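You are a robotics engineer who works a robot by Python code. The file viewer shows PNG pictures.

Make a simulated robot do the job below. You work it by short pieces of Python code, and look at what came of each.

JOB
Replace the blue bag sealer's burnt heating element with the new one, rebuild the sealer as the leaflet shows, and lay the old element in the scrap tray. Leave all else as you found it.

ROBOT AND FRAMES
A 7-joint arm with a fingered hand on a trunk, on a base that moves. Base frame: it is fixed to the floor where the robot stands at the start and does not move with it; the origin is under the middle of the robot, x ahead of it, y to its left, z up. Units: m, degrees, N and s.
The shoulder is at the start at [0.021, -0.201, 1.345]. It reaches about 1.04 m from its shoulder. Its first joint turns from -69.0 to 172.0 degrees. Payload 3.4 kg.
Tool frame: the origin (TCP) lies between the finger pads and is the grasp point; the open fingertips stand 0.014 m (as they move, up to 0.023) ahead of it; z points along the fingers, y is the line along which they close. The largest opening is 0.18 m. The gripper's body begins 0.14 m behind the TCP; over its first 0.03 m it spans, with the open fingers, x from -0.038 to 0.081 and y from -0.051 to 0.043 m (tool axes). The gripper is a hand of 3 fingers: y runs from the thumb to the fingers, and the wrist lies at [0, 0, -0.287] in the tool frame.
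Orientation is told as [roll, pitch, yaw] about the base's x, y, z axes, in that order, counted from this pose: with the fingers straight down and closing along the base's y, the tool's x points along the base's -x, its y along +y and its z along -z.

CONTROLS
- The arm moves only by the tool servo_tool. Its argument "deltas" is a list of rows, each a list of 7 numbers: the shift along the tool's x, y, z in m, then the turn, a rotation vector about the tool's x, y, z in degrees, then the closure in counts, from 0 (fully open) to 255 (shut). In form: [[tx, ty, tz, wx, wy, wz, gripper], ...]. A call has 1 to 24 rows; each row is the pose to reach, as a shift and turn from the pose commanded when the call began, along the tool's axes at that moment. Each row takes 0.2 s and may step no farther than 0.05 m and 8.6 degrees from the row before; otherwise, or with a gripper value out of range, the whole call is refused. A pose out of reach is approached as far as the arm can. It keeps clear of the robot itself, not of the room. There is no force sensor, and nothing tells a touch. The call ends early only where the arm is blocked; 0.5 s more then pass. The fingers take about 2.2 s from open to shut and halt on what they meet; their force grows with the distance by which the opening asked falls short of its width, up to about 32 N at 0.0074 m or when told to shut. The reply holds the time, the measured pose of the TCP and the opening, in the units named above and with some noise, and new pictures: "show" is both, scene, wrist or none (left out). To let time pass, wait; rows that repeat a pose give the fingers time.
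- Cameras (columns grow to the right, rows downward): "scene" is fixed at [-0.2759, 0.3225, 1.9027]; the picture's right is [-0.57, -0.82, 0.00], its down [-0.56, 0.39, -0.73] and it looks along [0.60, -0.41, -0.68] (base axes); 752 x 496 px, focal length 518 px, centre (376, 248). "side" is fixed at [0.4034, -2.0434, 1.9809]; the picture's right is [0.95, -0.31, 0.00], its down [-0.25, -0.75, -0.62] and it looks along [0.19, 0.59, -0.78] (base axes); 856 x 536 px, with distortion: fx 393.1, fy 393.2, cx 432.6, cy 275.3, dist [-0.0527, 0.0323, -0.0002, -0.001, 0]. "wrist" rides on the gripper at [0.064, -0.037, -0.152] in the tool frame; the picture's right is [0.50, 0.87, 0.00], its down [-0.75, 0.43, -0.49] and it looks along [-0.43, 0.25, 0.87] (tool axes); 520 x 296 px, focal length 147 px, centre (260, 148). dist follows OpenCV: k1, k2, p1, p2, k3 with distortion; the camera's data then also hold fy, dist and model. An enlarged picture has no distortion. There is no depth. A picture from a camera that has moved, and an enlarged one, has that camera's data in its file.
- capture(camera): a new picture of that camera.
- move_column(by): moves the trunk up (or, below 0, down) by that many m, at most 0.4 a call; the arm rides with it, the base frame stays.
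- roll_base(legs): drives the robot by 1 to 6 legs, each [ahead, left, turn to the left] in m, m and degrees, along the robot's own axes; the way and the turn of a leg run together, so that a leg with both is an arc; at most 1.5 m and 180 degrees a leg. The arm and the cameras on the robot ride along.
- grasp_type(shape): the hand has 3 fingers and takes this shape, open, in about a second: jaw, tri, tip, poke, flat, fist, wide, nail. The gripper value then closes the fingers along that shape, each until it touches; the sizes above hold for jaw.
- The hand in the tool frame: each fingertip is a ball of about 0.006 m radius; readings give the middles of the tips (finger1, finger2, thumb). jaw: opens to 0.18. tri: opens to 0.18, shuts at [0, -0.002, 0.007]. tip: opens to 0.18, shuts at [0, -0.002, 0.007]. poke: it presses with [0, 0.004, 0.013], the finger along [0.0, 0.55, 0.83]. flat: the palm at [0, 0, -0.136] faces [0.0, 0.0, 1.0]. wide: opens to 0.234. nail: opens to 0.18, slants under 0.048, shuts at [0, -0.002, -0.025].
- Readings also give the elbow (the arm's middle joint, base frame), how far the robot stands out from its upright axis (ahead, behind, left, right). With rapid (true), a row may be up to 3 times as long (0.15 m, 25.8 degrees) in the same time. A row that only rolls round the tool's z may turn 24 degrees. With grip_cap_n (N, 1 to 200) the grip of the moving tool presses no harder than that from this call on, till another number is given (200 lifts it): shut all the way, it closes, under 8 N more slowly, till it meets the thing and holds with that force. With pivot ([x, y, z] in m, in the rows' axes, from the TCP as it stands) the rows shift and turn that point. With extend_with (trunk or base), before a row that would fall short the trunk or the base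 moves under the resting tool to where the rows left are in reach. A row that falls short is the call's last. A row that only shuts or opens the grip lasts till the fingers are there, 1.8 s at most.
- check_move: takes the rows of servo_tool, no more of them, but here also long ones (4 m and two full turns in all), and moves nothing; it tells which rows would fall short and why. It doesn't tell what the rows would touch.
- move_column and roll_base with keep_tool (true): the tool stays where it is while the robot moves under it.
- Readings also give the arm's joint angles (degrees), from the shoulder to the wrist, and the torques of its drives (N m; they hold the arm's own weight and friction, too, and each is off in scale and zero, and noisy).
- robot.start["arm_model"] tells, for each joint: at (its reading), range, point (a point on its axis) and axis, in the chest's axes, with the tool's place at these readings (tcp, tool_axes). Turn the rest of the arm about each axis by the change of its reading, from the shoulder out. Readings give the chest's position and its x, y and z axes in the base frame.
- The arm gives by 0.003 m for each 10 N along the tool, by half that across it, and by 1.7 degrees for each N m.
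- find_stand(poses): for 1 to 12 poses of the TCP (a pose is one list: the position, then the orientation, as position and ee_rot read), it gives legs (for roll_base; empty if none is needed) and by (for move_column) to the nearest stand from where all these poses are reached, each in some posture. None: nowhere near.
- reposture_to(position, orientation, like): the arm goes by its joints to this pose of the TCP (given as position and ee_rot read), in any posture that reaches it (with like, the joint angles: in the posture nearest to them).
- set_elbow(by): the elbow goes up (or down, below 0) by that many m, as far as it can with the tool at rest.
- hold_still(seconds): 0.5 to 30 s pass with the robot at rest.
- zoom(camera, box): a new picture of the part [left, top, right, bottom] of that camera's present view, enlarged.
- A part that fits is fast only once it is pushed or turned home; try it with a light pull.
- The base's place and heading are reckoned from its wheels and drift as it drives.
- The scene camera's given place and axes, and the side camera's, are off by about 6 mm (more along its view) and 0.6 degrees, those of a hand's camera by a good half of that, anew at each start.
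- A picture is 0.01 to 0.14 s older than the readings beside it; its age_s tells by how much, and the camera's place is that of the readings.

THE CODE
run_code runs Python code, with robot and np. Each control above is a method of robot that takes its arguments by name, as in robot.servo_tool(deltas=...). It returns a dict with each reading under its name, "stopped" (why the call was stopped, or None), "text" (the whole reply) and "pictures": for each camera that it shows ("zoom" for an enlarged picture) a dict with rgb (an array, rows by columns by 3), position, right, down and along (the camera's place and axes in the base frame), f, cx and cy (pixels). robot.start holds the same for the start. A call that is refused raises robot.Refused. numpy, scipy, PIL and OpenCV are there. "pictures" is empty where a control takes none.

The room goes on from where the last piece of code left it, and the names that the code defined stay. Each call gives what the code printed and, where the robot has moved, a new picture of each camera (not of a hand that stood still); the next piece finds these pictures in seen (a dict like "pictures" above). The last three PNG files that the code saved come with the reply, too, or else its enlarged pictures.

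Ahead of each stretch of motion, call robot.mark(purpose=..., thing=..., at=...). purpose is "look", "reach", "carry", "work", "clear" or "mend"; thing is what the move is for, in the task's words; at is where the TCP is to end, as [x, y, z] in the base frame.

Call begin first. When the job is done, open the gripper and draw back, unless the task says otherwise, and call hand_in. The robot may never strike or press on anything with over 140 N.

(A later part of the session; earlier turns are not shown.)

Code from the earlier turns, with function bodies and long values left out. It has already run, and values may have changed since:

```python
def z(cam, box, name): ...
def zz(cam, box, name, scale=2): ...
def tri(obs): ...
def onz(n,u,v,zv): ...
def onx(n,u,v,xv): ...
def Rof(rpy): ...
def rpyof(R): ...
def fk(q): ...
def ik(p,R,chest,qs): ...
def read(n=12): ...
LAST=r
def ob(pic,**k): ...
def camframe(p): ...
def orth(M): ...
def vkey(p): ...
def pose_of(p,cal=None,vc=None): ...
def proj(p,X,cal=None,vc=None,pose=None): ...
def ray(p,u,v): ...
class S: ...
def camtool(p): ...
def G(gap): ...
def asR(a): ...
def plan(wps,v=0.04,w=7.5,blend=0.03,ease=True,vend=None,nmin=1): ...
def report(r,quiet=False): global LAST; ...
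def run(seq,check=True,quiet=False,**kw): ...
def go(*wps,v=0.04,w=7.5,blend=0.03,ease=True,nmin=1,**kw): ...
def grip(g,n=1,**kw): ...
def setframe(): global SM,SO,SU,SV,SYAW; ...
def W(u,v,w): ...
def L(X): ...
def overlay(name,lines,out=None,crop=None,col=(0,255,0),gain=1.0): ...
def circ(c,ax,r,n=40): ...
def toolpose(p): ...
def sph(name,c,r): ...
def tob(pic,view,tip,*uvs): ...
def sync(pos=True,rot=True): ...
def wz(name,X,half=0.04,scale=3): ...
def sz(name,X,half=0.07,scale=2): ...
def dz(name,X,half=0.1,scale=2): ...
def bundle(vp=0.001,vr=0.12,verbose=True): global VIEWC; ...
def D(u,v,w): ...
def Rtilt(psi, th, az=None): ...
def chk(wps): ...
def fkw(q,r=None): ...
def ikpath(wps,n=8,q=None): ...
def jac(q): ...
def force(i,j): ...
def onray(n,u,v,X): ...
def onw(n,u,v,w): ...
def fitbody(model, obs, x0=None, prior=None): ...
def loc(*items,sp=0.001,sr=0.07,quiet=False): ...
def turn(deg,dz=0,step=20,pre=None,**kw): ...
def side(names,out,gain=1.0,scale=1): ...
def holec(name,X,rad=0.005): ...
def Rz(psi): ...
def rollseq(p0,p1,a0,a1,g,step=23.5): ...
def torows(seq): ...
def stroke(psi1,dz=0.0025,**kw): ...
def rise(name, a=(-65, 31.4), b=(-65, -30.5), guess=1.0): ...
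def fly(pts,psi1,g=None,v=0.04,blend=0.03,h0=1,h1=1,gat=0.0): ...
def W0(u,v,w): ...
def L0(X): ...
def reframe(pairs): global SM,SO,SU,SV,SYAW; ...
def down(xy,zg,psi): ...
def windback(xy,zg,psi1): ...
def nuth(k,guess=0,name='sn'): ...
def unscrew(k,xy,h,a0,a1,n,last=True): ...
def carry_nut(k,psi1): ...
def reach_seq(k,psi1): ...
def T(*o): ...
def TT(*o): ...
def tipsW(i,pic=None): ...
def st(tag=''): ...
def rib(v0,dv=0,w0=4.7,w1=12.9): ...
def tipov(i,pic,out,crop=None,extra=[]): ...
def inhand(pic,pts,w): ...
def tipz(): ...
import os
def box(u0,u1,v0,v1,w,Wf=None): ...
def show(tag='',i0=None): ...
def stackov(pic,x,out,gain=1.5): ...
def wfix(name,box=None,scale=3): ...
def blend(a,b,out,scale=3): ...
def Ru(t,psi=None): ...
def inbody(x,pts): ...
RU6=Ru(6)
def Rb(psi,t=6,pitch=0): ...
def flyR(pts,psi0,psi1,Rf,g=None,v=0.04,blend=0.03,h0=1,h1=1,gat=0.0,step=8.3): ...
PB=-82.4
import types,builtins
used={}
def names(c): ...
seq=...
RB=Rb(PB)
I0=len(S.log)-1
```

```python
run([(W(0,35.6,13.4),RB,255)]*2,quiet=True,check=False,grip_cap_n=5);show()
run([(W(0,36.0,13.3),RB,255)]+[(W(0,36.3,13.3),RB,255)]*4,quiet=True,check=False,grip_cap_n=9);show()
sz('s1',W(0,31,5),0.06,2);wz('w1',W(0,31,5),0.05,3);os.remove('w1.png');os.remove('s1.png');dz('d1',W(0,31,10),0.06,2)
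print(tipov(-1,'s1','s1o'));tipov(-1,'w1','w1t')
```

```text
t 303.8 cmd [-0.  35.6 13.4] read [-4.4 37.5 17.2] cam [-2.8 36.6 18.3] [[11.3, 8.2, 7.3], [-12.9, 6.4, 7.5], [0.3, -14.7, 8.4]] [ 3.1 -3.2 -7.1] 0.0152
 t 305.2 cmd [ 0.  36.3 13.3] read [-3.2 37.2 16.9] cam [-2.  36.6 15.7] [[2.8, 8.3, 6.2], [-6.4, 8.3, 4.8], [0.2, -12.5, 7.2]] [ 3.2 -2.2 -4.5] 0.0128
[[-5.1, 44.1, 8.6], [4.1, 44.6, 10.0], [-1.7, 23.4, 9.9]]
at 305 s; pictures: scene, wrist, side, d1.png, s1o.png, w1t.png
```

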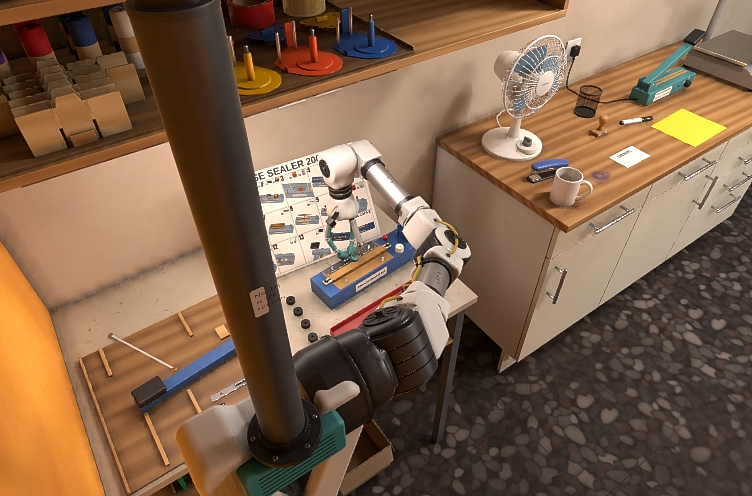

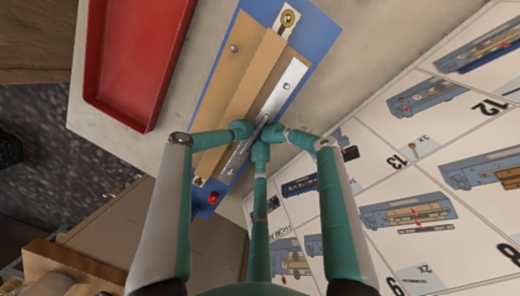

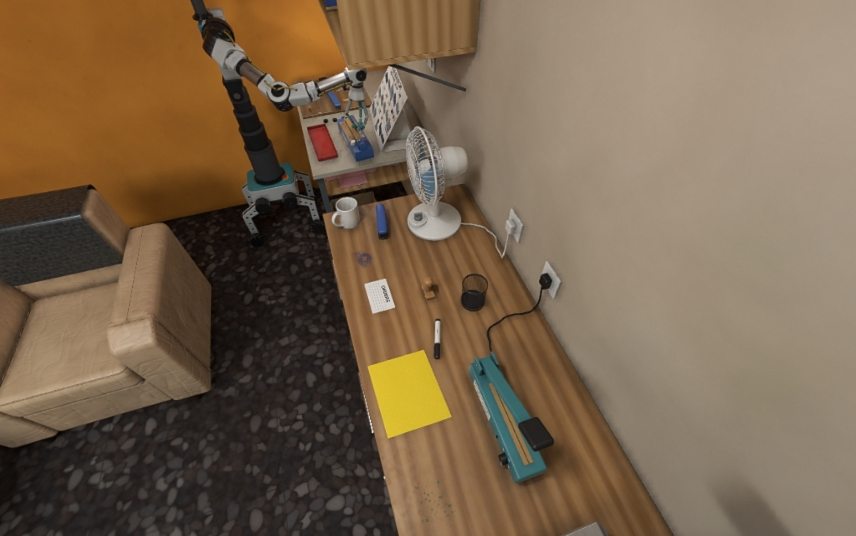

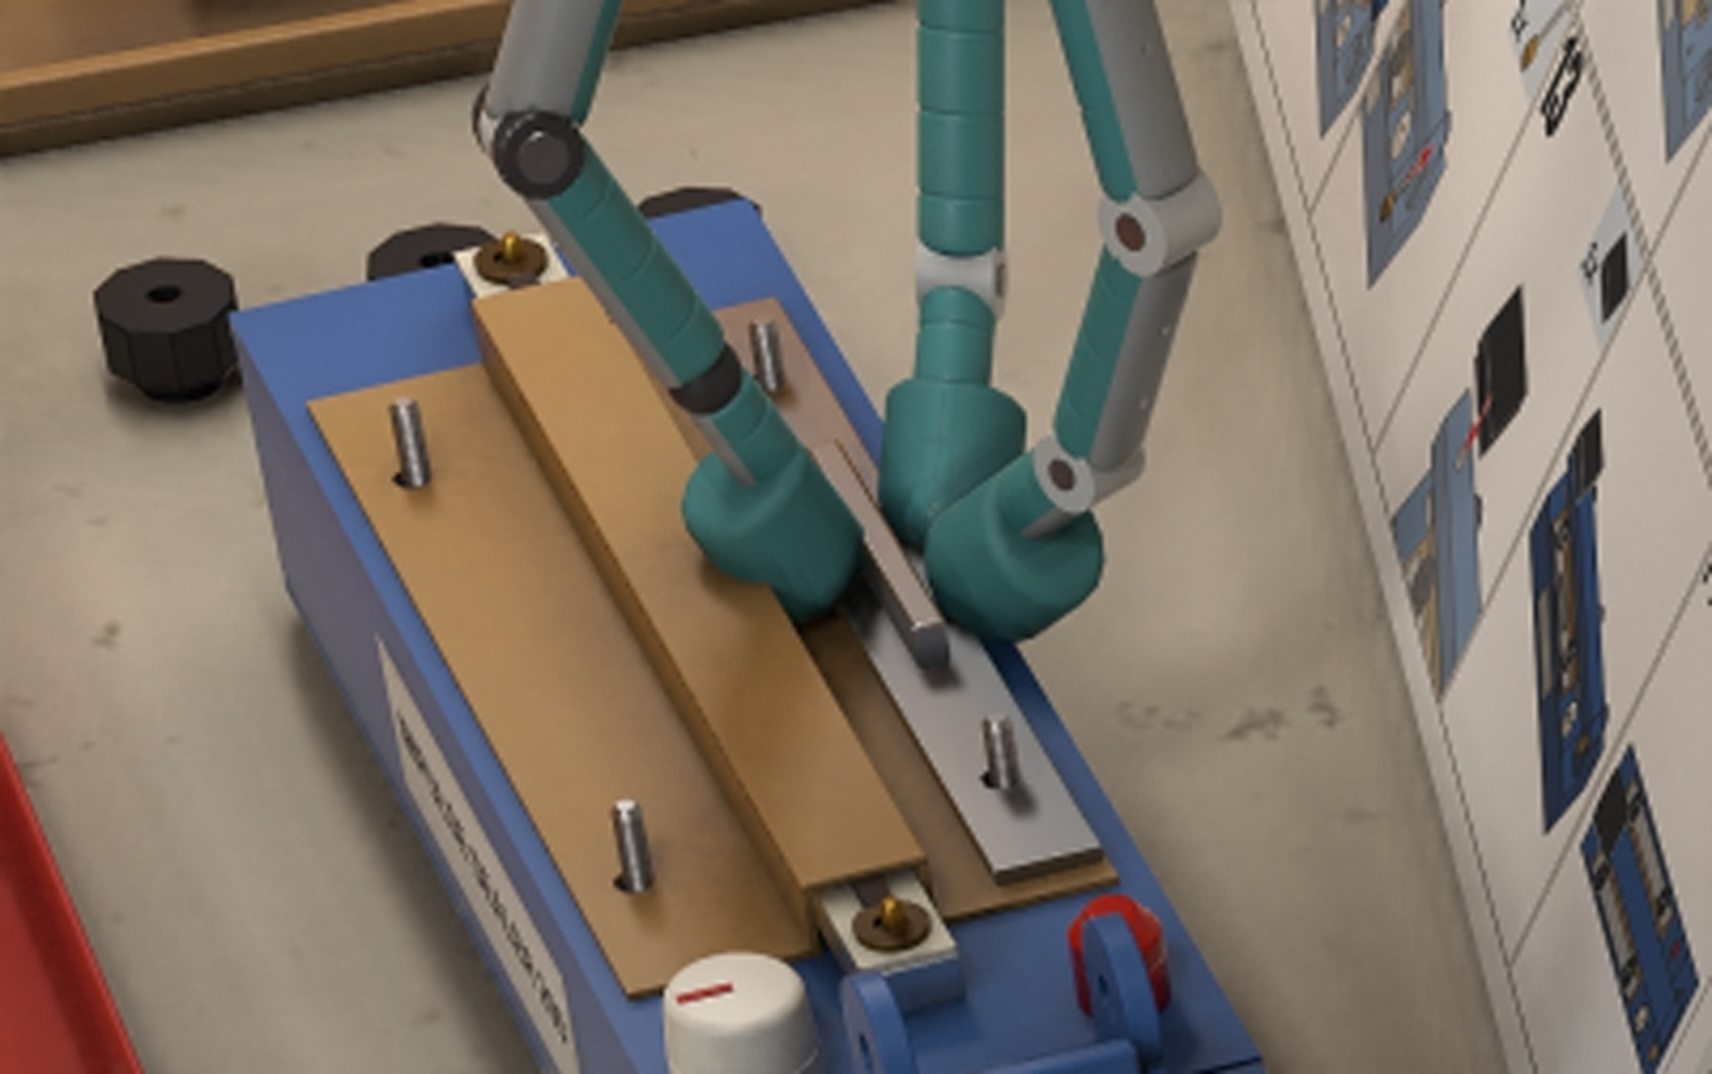

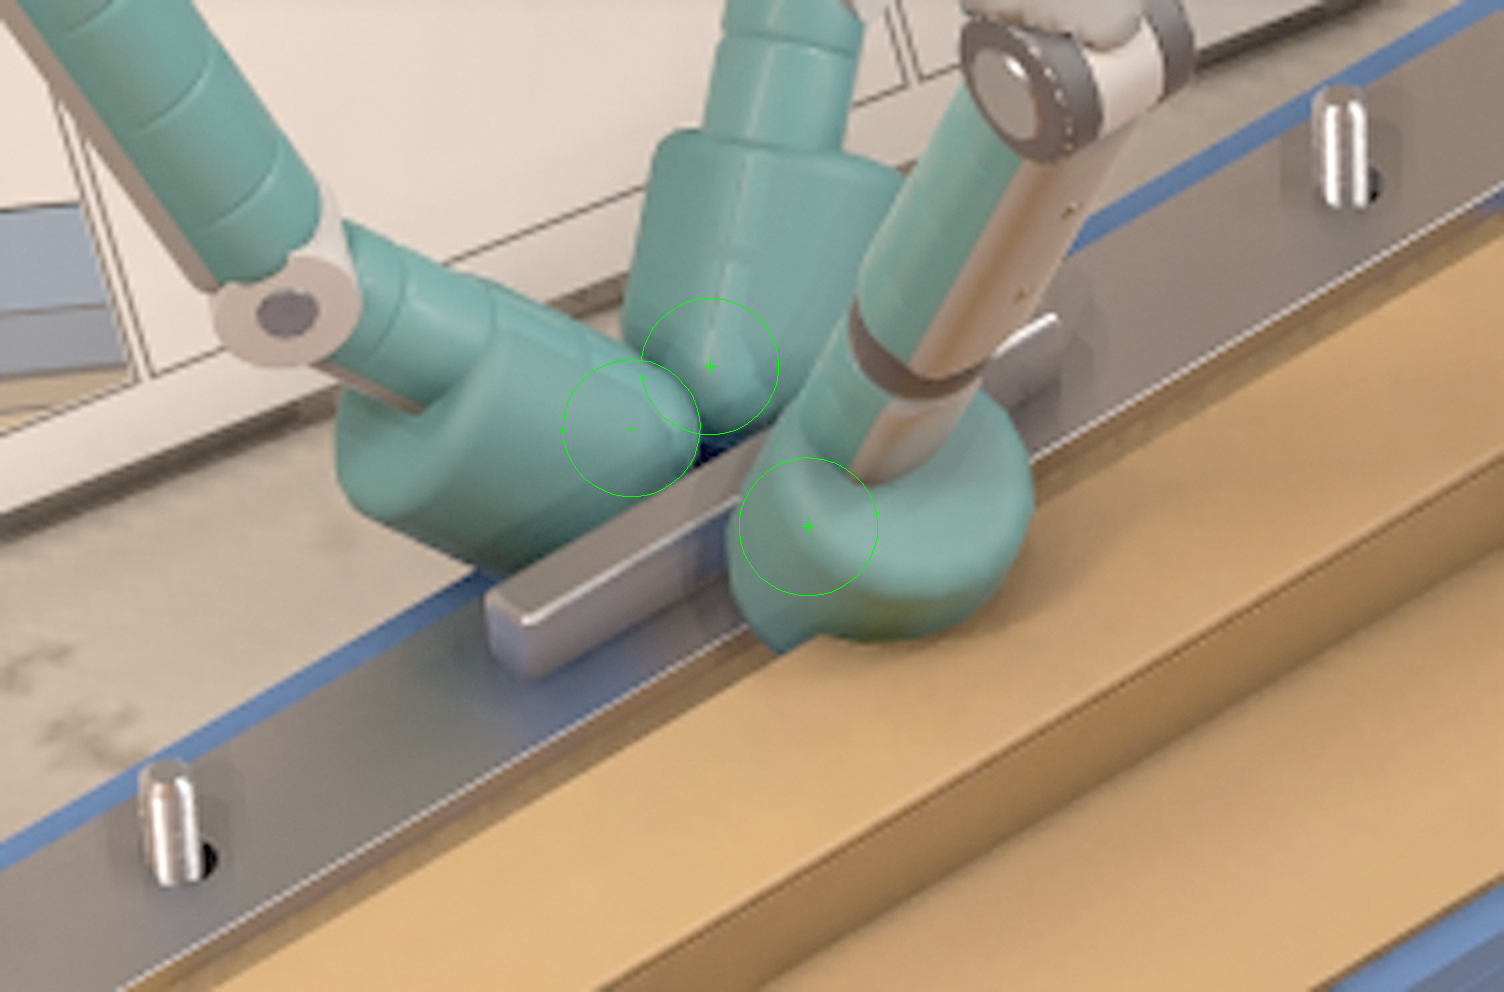

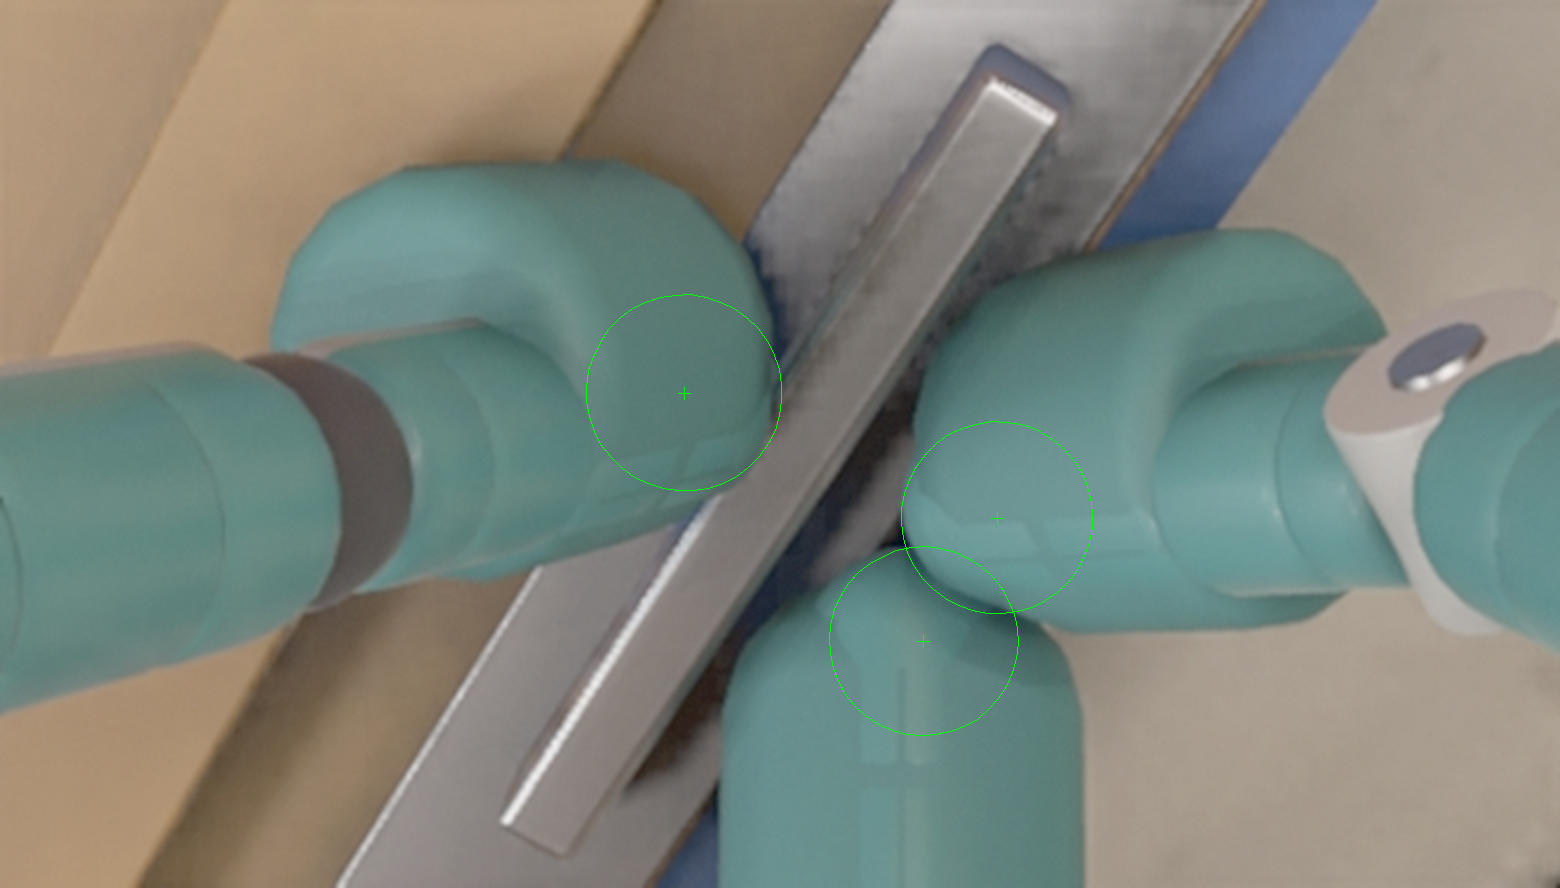

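```python
print(S.p,S.g,S.psi,L(S.p))
print(LAST['text'] if isinstance(LAST,dict) else LAST)
```

```text
[ 0.615  -0.2053  0.8991] 255 -82.4 [ 0.  36.3 13.3]
time_s: 305.2
position: [0.6155, -0.202, 0.9027]
ee_rot: [-6.3, 0.1, -82.2]
finger_gap: 0.0128
shape: jaw
fingertips: [[0.0028, 0.0083, 0.0062], [-0.0064, 0.0083, 0.0048], [0.0002, -0.0125, 0.0072]]
joint angles: [53.5, 51.1, -33.2, 67.8, -122.2, 108.8, 173.5]
joint torques: [15.92, 11.1, 5.29, 3.38, -0.4, 0.57, -0.06]
elbow: [0.293, -0.2399, 1.1276]
joints allow a turn about the tool's z of: [0.0, -350.0]
trunk travel left (down, up): [-0.373, 0.17]
robot x, y, heading: [0.0474, 0.2513, 0.0]
stands out: [0.641, 0.273, 0.261, 0.585]
chest position: [0.0602, 0.243, 1.2641]
chest axes: [[0.9996, 0.0009, -0.0279], [-0.0008, 1.0, 0.0039], [0.0279, -0.0039, 0.9996]]
at 305 s; pictures: none, as the robot has not moved
```

```python
robot.mark(purpose='carry',thing='back clamp bar',at=[0.485,0.192,0.850])
run([(W(0,36.5,w),RB,255) for w in (14.5,16,17.5,19,20.5)],quiet=True,grip_cap_n=9)
show('lift');st()
wz('wbb1',W(0,31,8),0.12,3);dz('dbb1',W(0,20,8),0.13,2);sz('sbb1',W(0,20,8),0.12,2)
```

```text
lift t 306.5 cmd [-0.  36.5 20.5] read [-2.9 37.9 18.3] cam [-1.6 38.  17.7] [[2.8, 8.3, 6.2], [-6.0, 6.9, 4.5], [0.2, -12.5, 7.2]] [ 3.  -1.7  3.8] 0.0126
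     TCP [-1.6 38.  17.7] tipsW [[-4.7, 45.4, 10.6], [4.2, 44.5, 12.5], [-1.3, 24.7, 11.9]]
at 307 s; pictures: scene, wrist, side, wbb1.png, dbb1.png, sbb1.png
```

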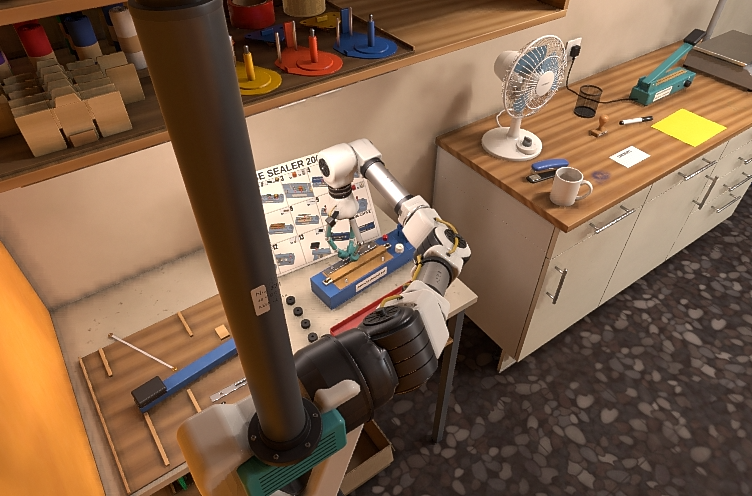

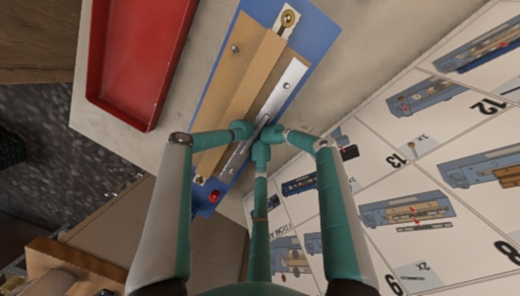

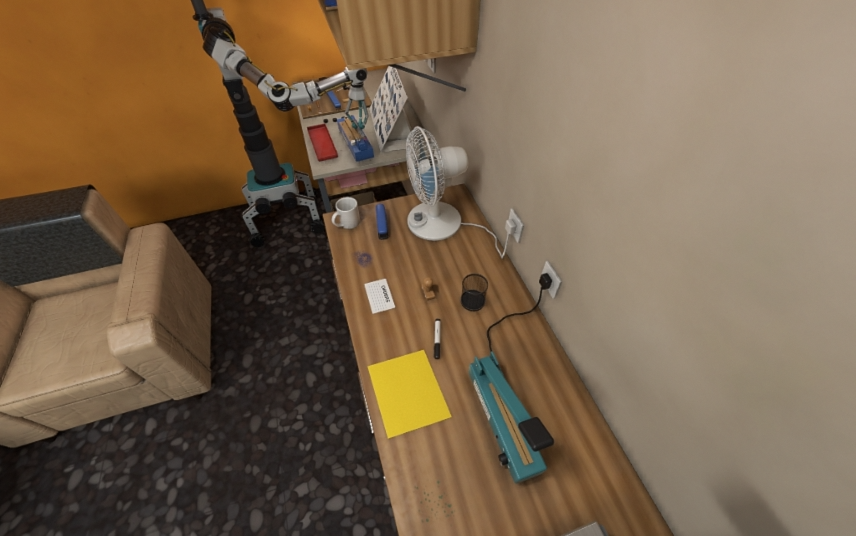

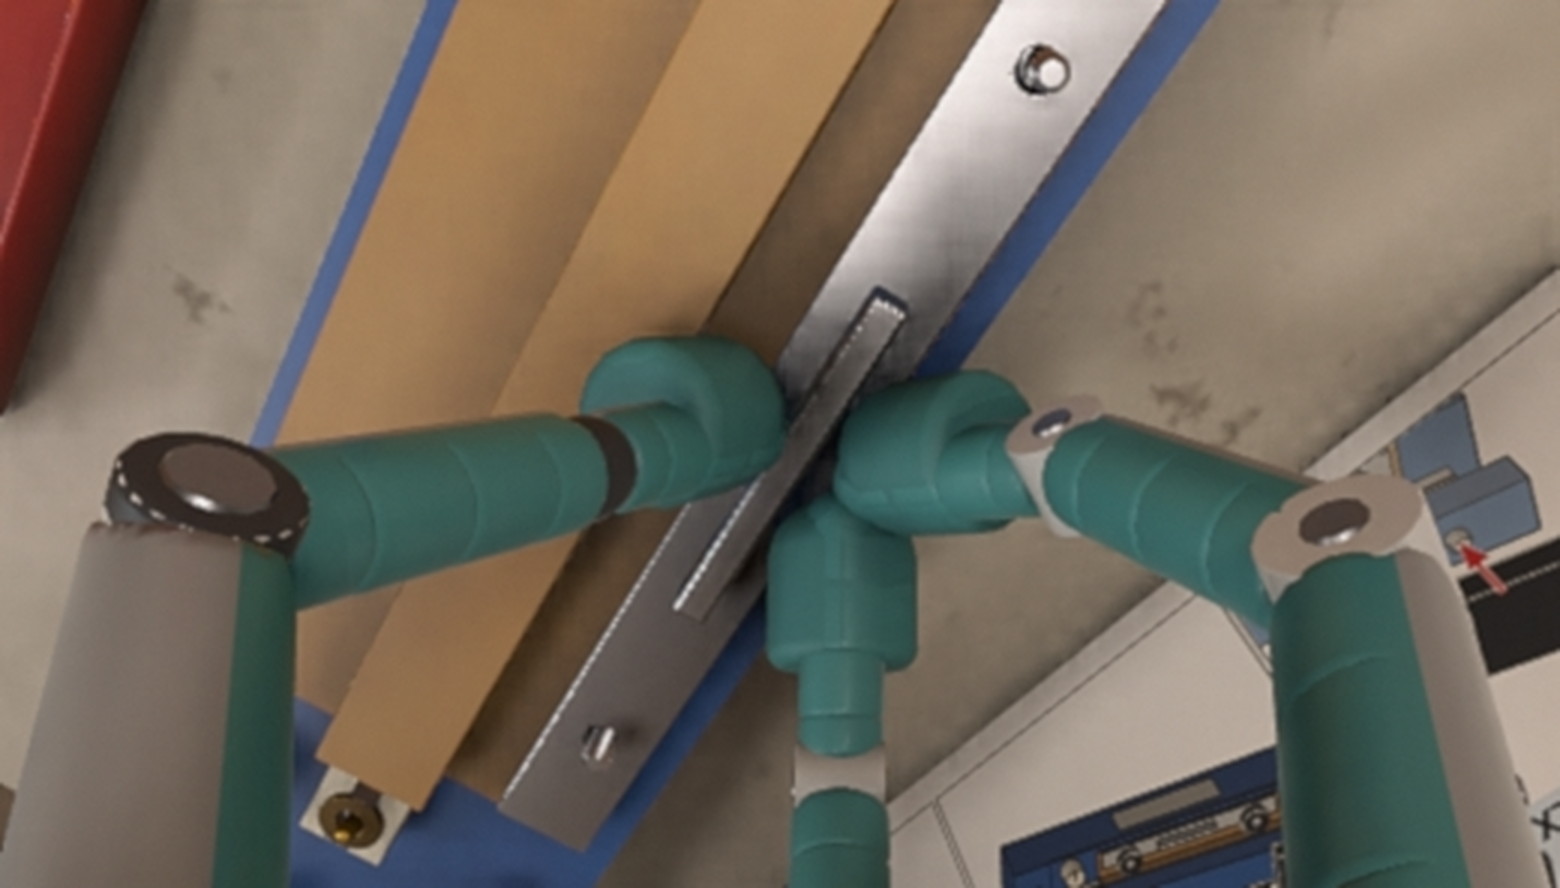

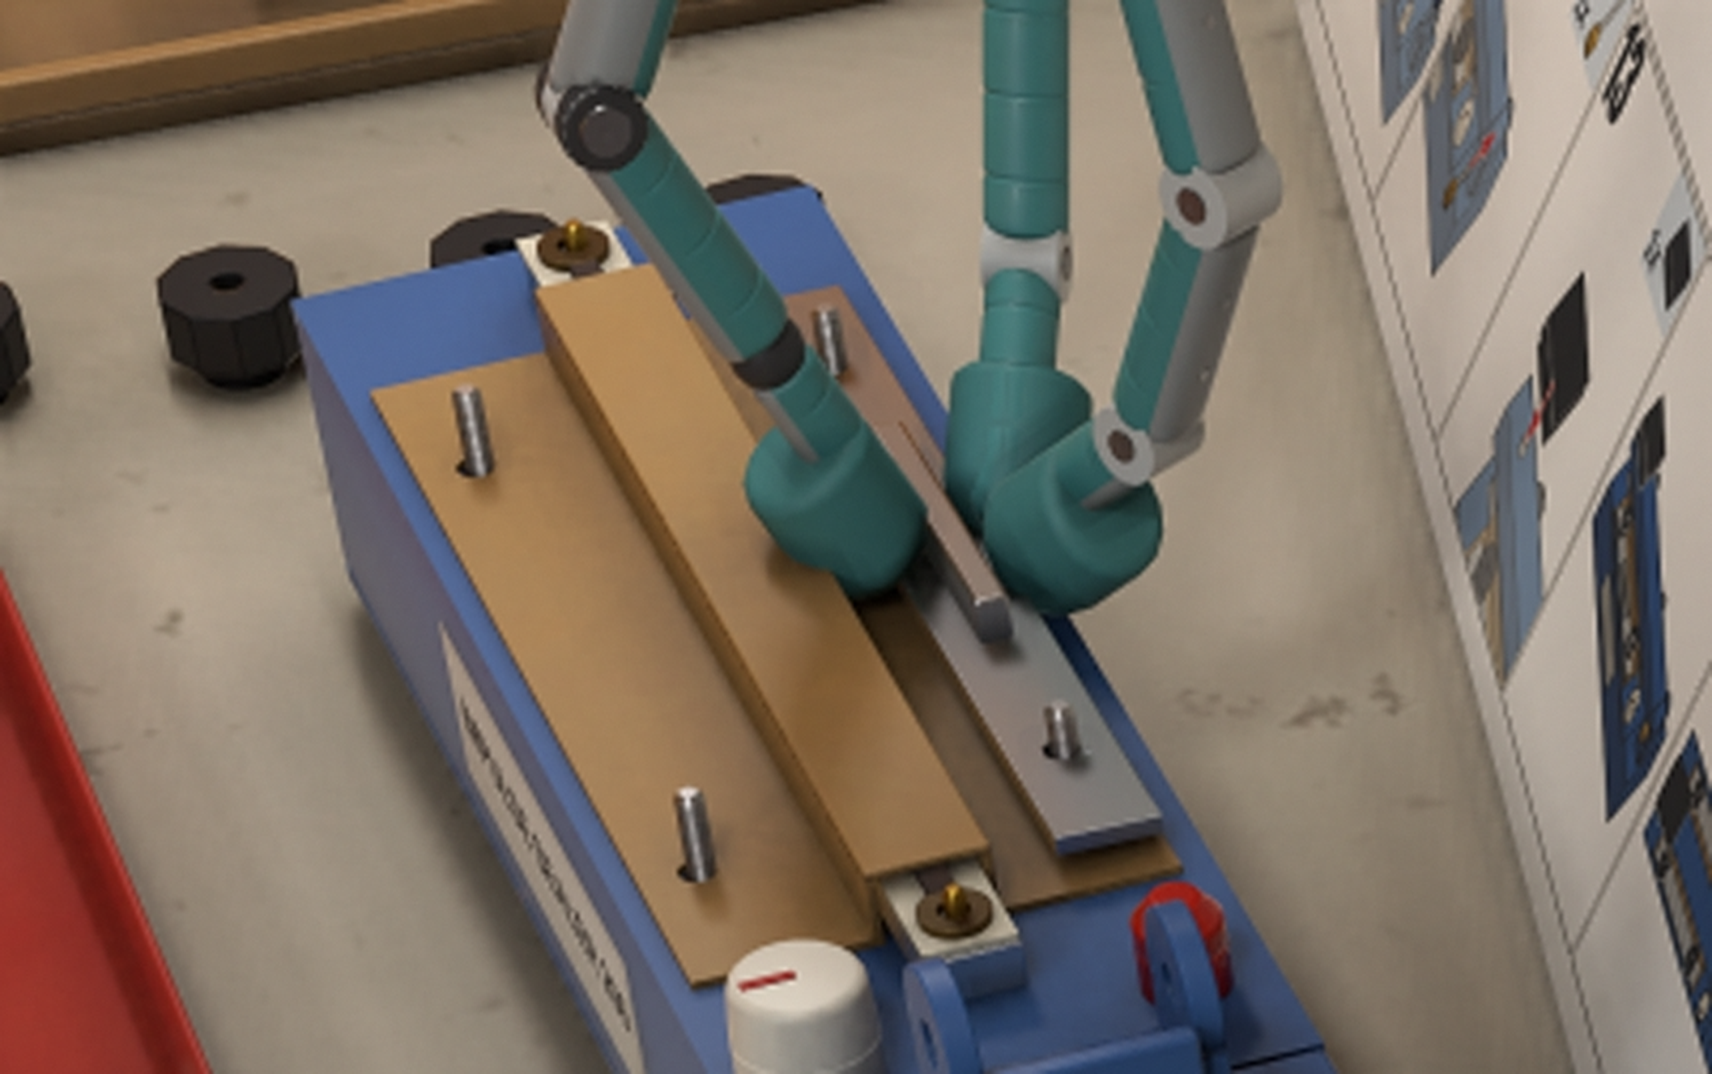

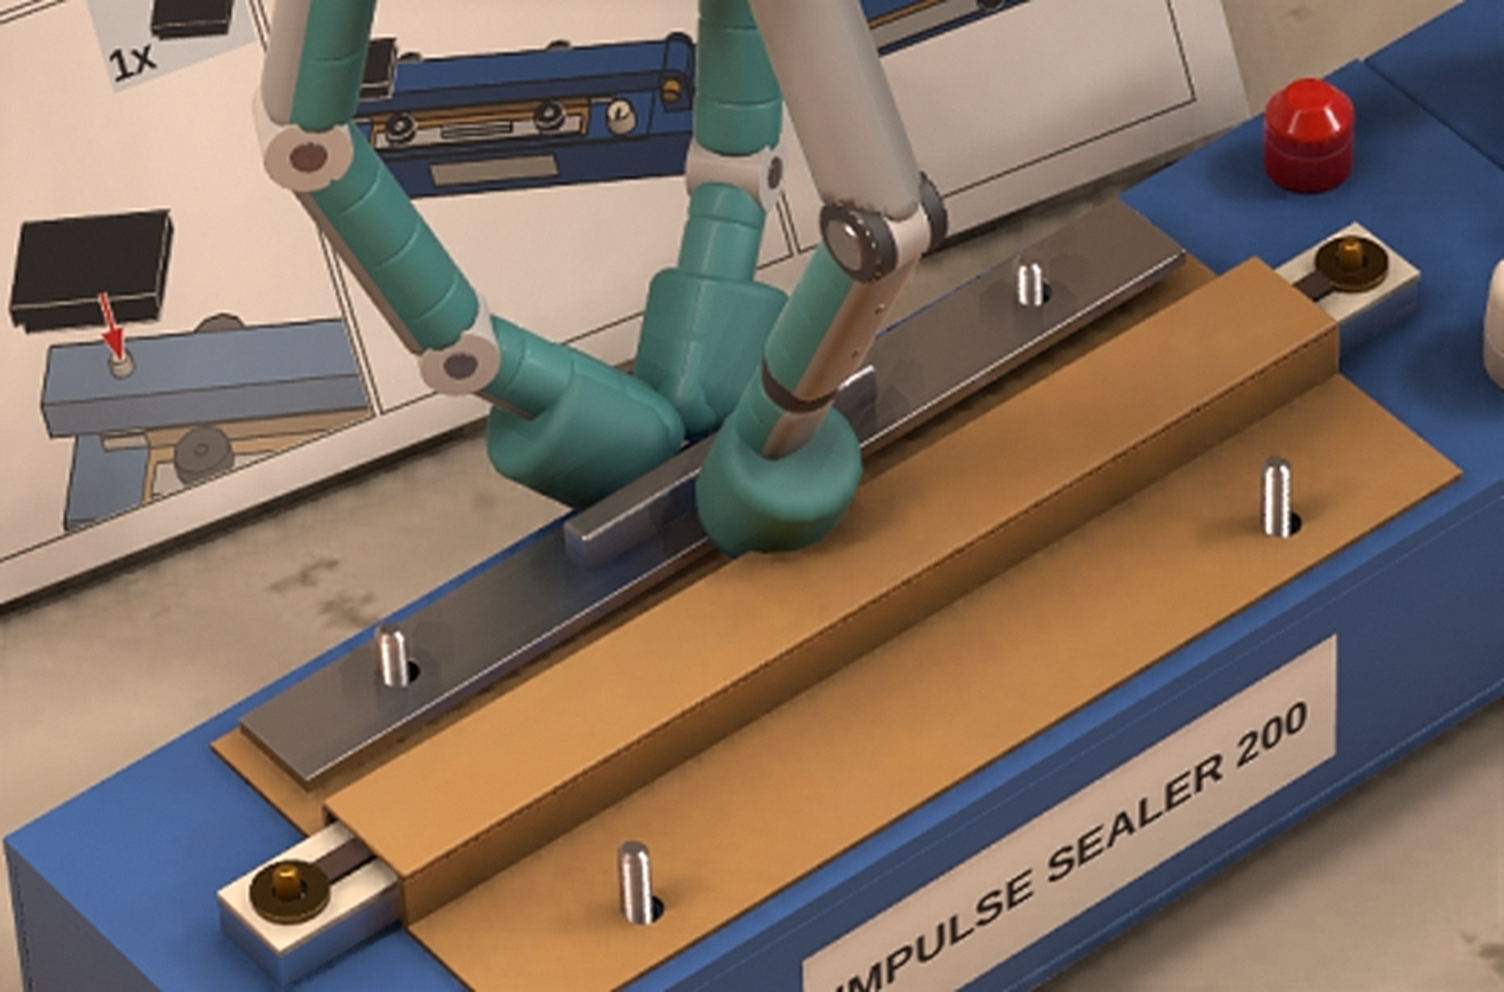

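```python
n=len(S.log)
for i in range(n-22,n):
    e=S.log[i]
    print(i,'cmd',L(e[0]).round(1),'read',L(e[2]).round(1),'cam',L(e[4]).round(1),(np.array(e[8])*1000).round(1).tolist(),force(I0,i)[0])
print(I0)
```

```text
99 cmd [ 0.  -7.2 18.5] read [-1.5 -5.1 18.3] cam [-1.1 -6.1 19. ] [[5.2, 7.5, 4.3], [-4.7, 6.6, 4.1], [0.3, -18.2, 7.4]] [-0.3  1.6 -4.8]
100 cmd [ 0.  -6.9 13.2] read [-1.1 -7.5 14.5] cam [ 1.  -8.  14.4] [[7.8, 8.3, 3.8], [-6.7, 8.1, 3.6], [0.2, -21.3, 6.8]] [-0.5  3.1 -8.3]
101 cmd [ 0.  -7.4 10. ] read [-1.5 -7.6 14. ] cam [ 0.4 -8.9 13.7] [[7.8, 8.3, 3.8], [-6.7, 8.1, 3.6], [0.0, -19.8, 5.9]] [ -1.5   4.7 -13.4]
102 cmd [-0.  -7.6 10. ] read [-1.7 -9.  14. ] cam [-0.4 -8.4 13.6] [[5.1, 5.8, 5.2], [-1.1, 2.9, 4.6], [0.2, -21.4, 7.6]] [ -2.6   8.9 -19.6]
103 cmd [-0.  -9.8 12.5] read [-2.1 -9.9 13.7] cam [  0.1 -10.5  14. ] [[3.8, 4.4, 6.2], [-0.8, 1.8, 4.6], [0.2, -21.4, 7.6]] [ -1.7   5.2 -13.5]
104 cmd [ -0.  -10.4  13. ] read [-2.4 -6.6 15.4] cam [-1.5 -8.5 16.5] [[19.0, 9.8, 6.9], [-19.3, 9.7, 7.3], [1.0, -18.7, 7.4]] [ -0.6   0.2 -16.4]
105 cmd [ 0.  -9.2 14.2] read [-2.  -7.9 16.1] cam [ 0.2 -8.2 15. ] [[8.4, 7.7, 4.9], [-7.7, 8.1, 4.9], [-0.4, -18.4, 7.0]] [ 0.1  1.1 -8.6]
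106 cmd [  0.  -39.   17.8] read [ -2.7 -40.   17.3] cam [ -0.3 -39.5  18.4] [[14.6, 7.6, 7.1], [-14.2, 8.2, 7.3], [-0.1, -17.7, 6.9]] [-0.3  3.4 -9.3]
107 cmd [ -0.  -36.   17.2] read [ -0.7 -36.2  16.3] cam [ -0.  -36.1  17.6] [[14.6, 7.6, 7.1], [-14.2, 8.2, 7.3], [-0.2, -16.3, 6.4]] [-0.4  4.7 -9.9]
108 cmd [ -0.  -35.8  15. ] read [ -0.5 -36.2  16. ] cam [  0.3 -36.   17.3] [[14.6, 7.6, 7.1], [-14.2, 8.2, 7.3], [-0.2, -16.3, 6.4]] [ -0.3   4.9 -11.8]
109 cmd [ -0.  -35.4  13. ] read [ -2.3 -35.2  17.3] cam [ -1.2 -36.5  16.2] [[12.5, 6.9, 7.7], [-8.4, 7.7, 7.5], [0.2, -14.7, 8.4]] [  0.9   7.6 -18.9]
110 cmd [  0.  -36.8  13. ] read [ -3.2 -37.1  15.8] cam [ -2. -38.  16.] [[6.3, 7.6, 6.5], [-3.8, 7.0, 5.7], [-0.6, -13.4, 7.5]] [  1.7   3.1 -14.4]
111 cmd [  0.  -36.8  20.5] read [ -1.4 -36.8  19.7] cam [ -0.1 -37.6  20.3] [[4.0, 4.4, 4.5], [0.3, 2.1, 5.2], [0.2, -9.5, 6.0]] [-0.3  3.4 -6.6]
112 cmd [  0.  -36.8  25. ] read [ -1.1 -36.9  25.4] cam [  0.5 -36.9  23.7] [[4.0, 4.4, 4.5], [0.3, 2.1, 5.2], [0.2, -9.5, 6.0]] [-0.4  3.6 -6.6]
113 cmd [-411.9  -92.4  -34.6] read [-414.2  -93.3  -34.9] cam [-411.7  -94.7  -34.8] [[4.0, 4.4, 4.5], [0.3, 2.1, 5.2], [0.2, -9.5, 6.0]] [-2.5  2.  -4. ]
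114 cmd [-411.9  -92.4  -18.6] read [-413.2  -93.9  -18.1] cam [-411.   -94.4  -19.9] [[12.6, 7.7, 5.7], [-11.8, 7.5, 6.2], [-0.3, -15.0, 7.3]] [-2.8  1.4 -0.3]
115 cmd [-0. 39. 30.] read [-2.1 40.5 29.9] cam [ 0.5 39.7 30.2] [[14.5, 8.1, 7.8], [-13.7, 8.1, 6.3], [-0.1, -16.3, 6.7]] [-0.4 -0.2  1.4]
116 cmd [ 0.  38.8 17.6] read [-1.4 39.1 16.6] cam [-0.4 39.8 15.5] [[14.5, 8.1, 7.8], [-13.7, 8.1, 6.3], [-0.1, -16.3, 6.7]] [0. 0. 0.]
117 cmd [ 0.  35.5 13.6] read [-1.9 38.  15.7] cam [-0.  37.6 17.1] [[12.2, 8.5, 6.9], [-14.2, 8.9, 8.7], [-0.1, -16.3, 6.7]] [-0.1 -2.2 -4.2]
118 cmd [-0.  35.6 13.4] read [-4.4 37.5 17.2] cam [-2.8 36.6 18.3] [[11.3, 8.2, 7.3], [-12.9, 6.4, 7.5], [0.3, -14.7, 8.4]] [ 3.  -3.3 -7.1]
119 cmd [ 0.  36.3 13.3] read [-3.2 37.2 16.9] cam [-2.  36.6 15.7] [[2.8, 8.3, 6.2], [-6.4, 8.3, 4.8], [0.2, -12.5, 7.2]] [ 3.2 -2.2 -4.5]
120 cmd [-0.  36.5 20.5] read [-2.9 37.9 18.3] cam [-1.6 38.  17.7] [[2.8, 8.3, 6.2], [-6.0, 6.9, 4.5], [0.2, -12.5, 7.2]] [ 3.  -1.7  3.8]
116
at 307 s; pictures: none, as the robot has not moved
```

```python
run([(W(-0.8,37.2,20.5),RB,255),(W(-1.2,37.4,21.2),RB,255),(W(-1.2,37.4,22.4),RB,255),(W(-1.2,37.4,23.5),RB,255)],quiet=True,grip_cap_n=9)
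show('lift');st()
wz('wbb2',W(0,31,10),0.12,3);dz('dbb2',W(0,20,8),0.13,2);sz('sbb2',W(0,20,8),0.12,2)
```

```text
lift t 307.6 cmd [-1.2 37.4 23.5] read [-2.5 37.8 22.9] cam [-2.  37.9 23.2] [[2.8, 8.3, 6.2], [-6.0, 6.9, 4.5], [0.2, -12.5, 7.2]] [ 2.2 -0.7  2.4] 0.0125
     TCP [-2.  37.9 23.2] tipsW [[-5.1, 45.4, 16.2], [3.7, 44.5, 18.0], [-1.7, 24.7, 17.4]]
at 308 s; pictures: scene, wrist, side, wbb2.png, dbb2.png, sbb2.png
```

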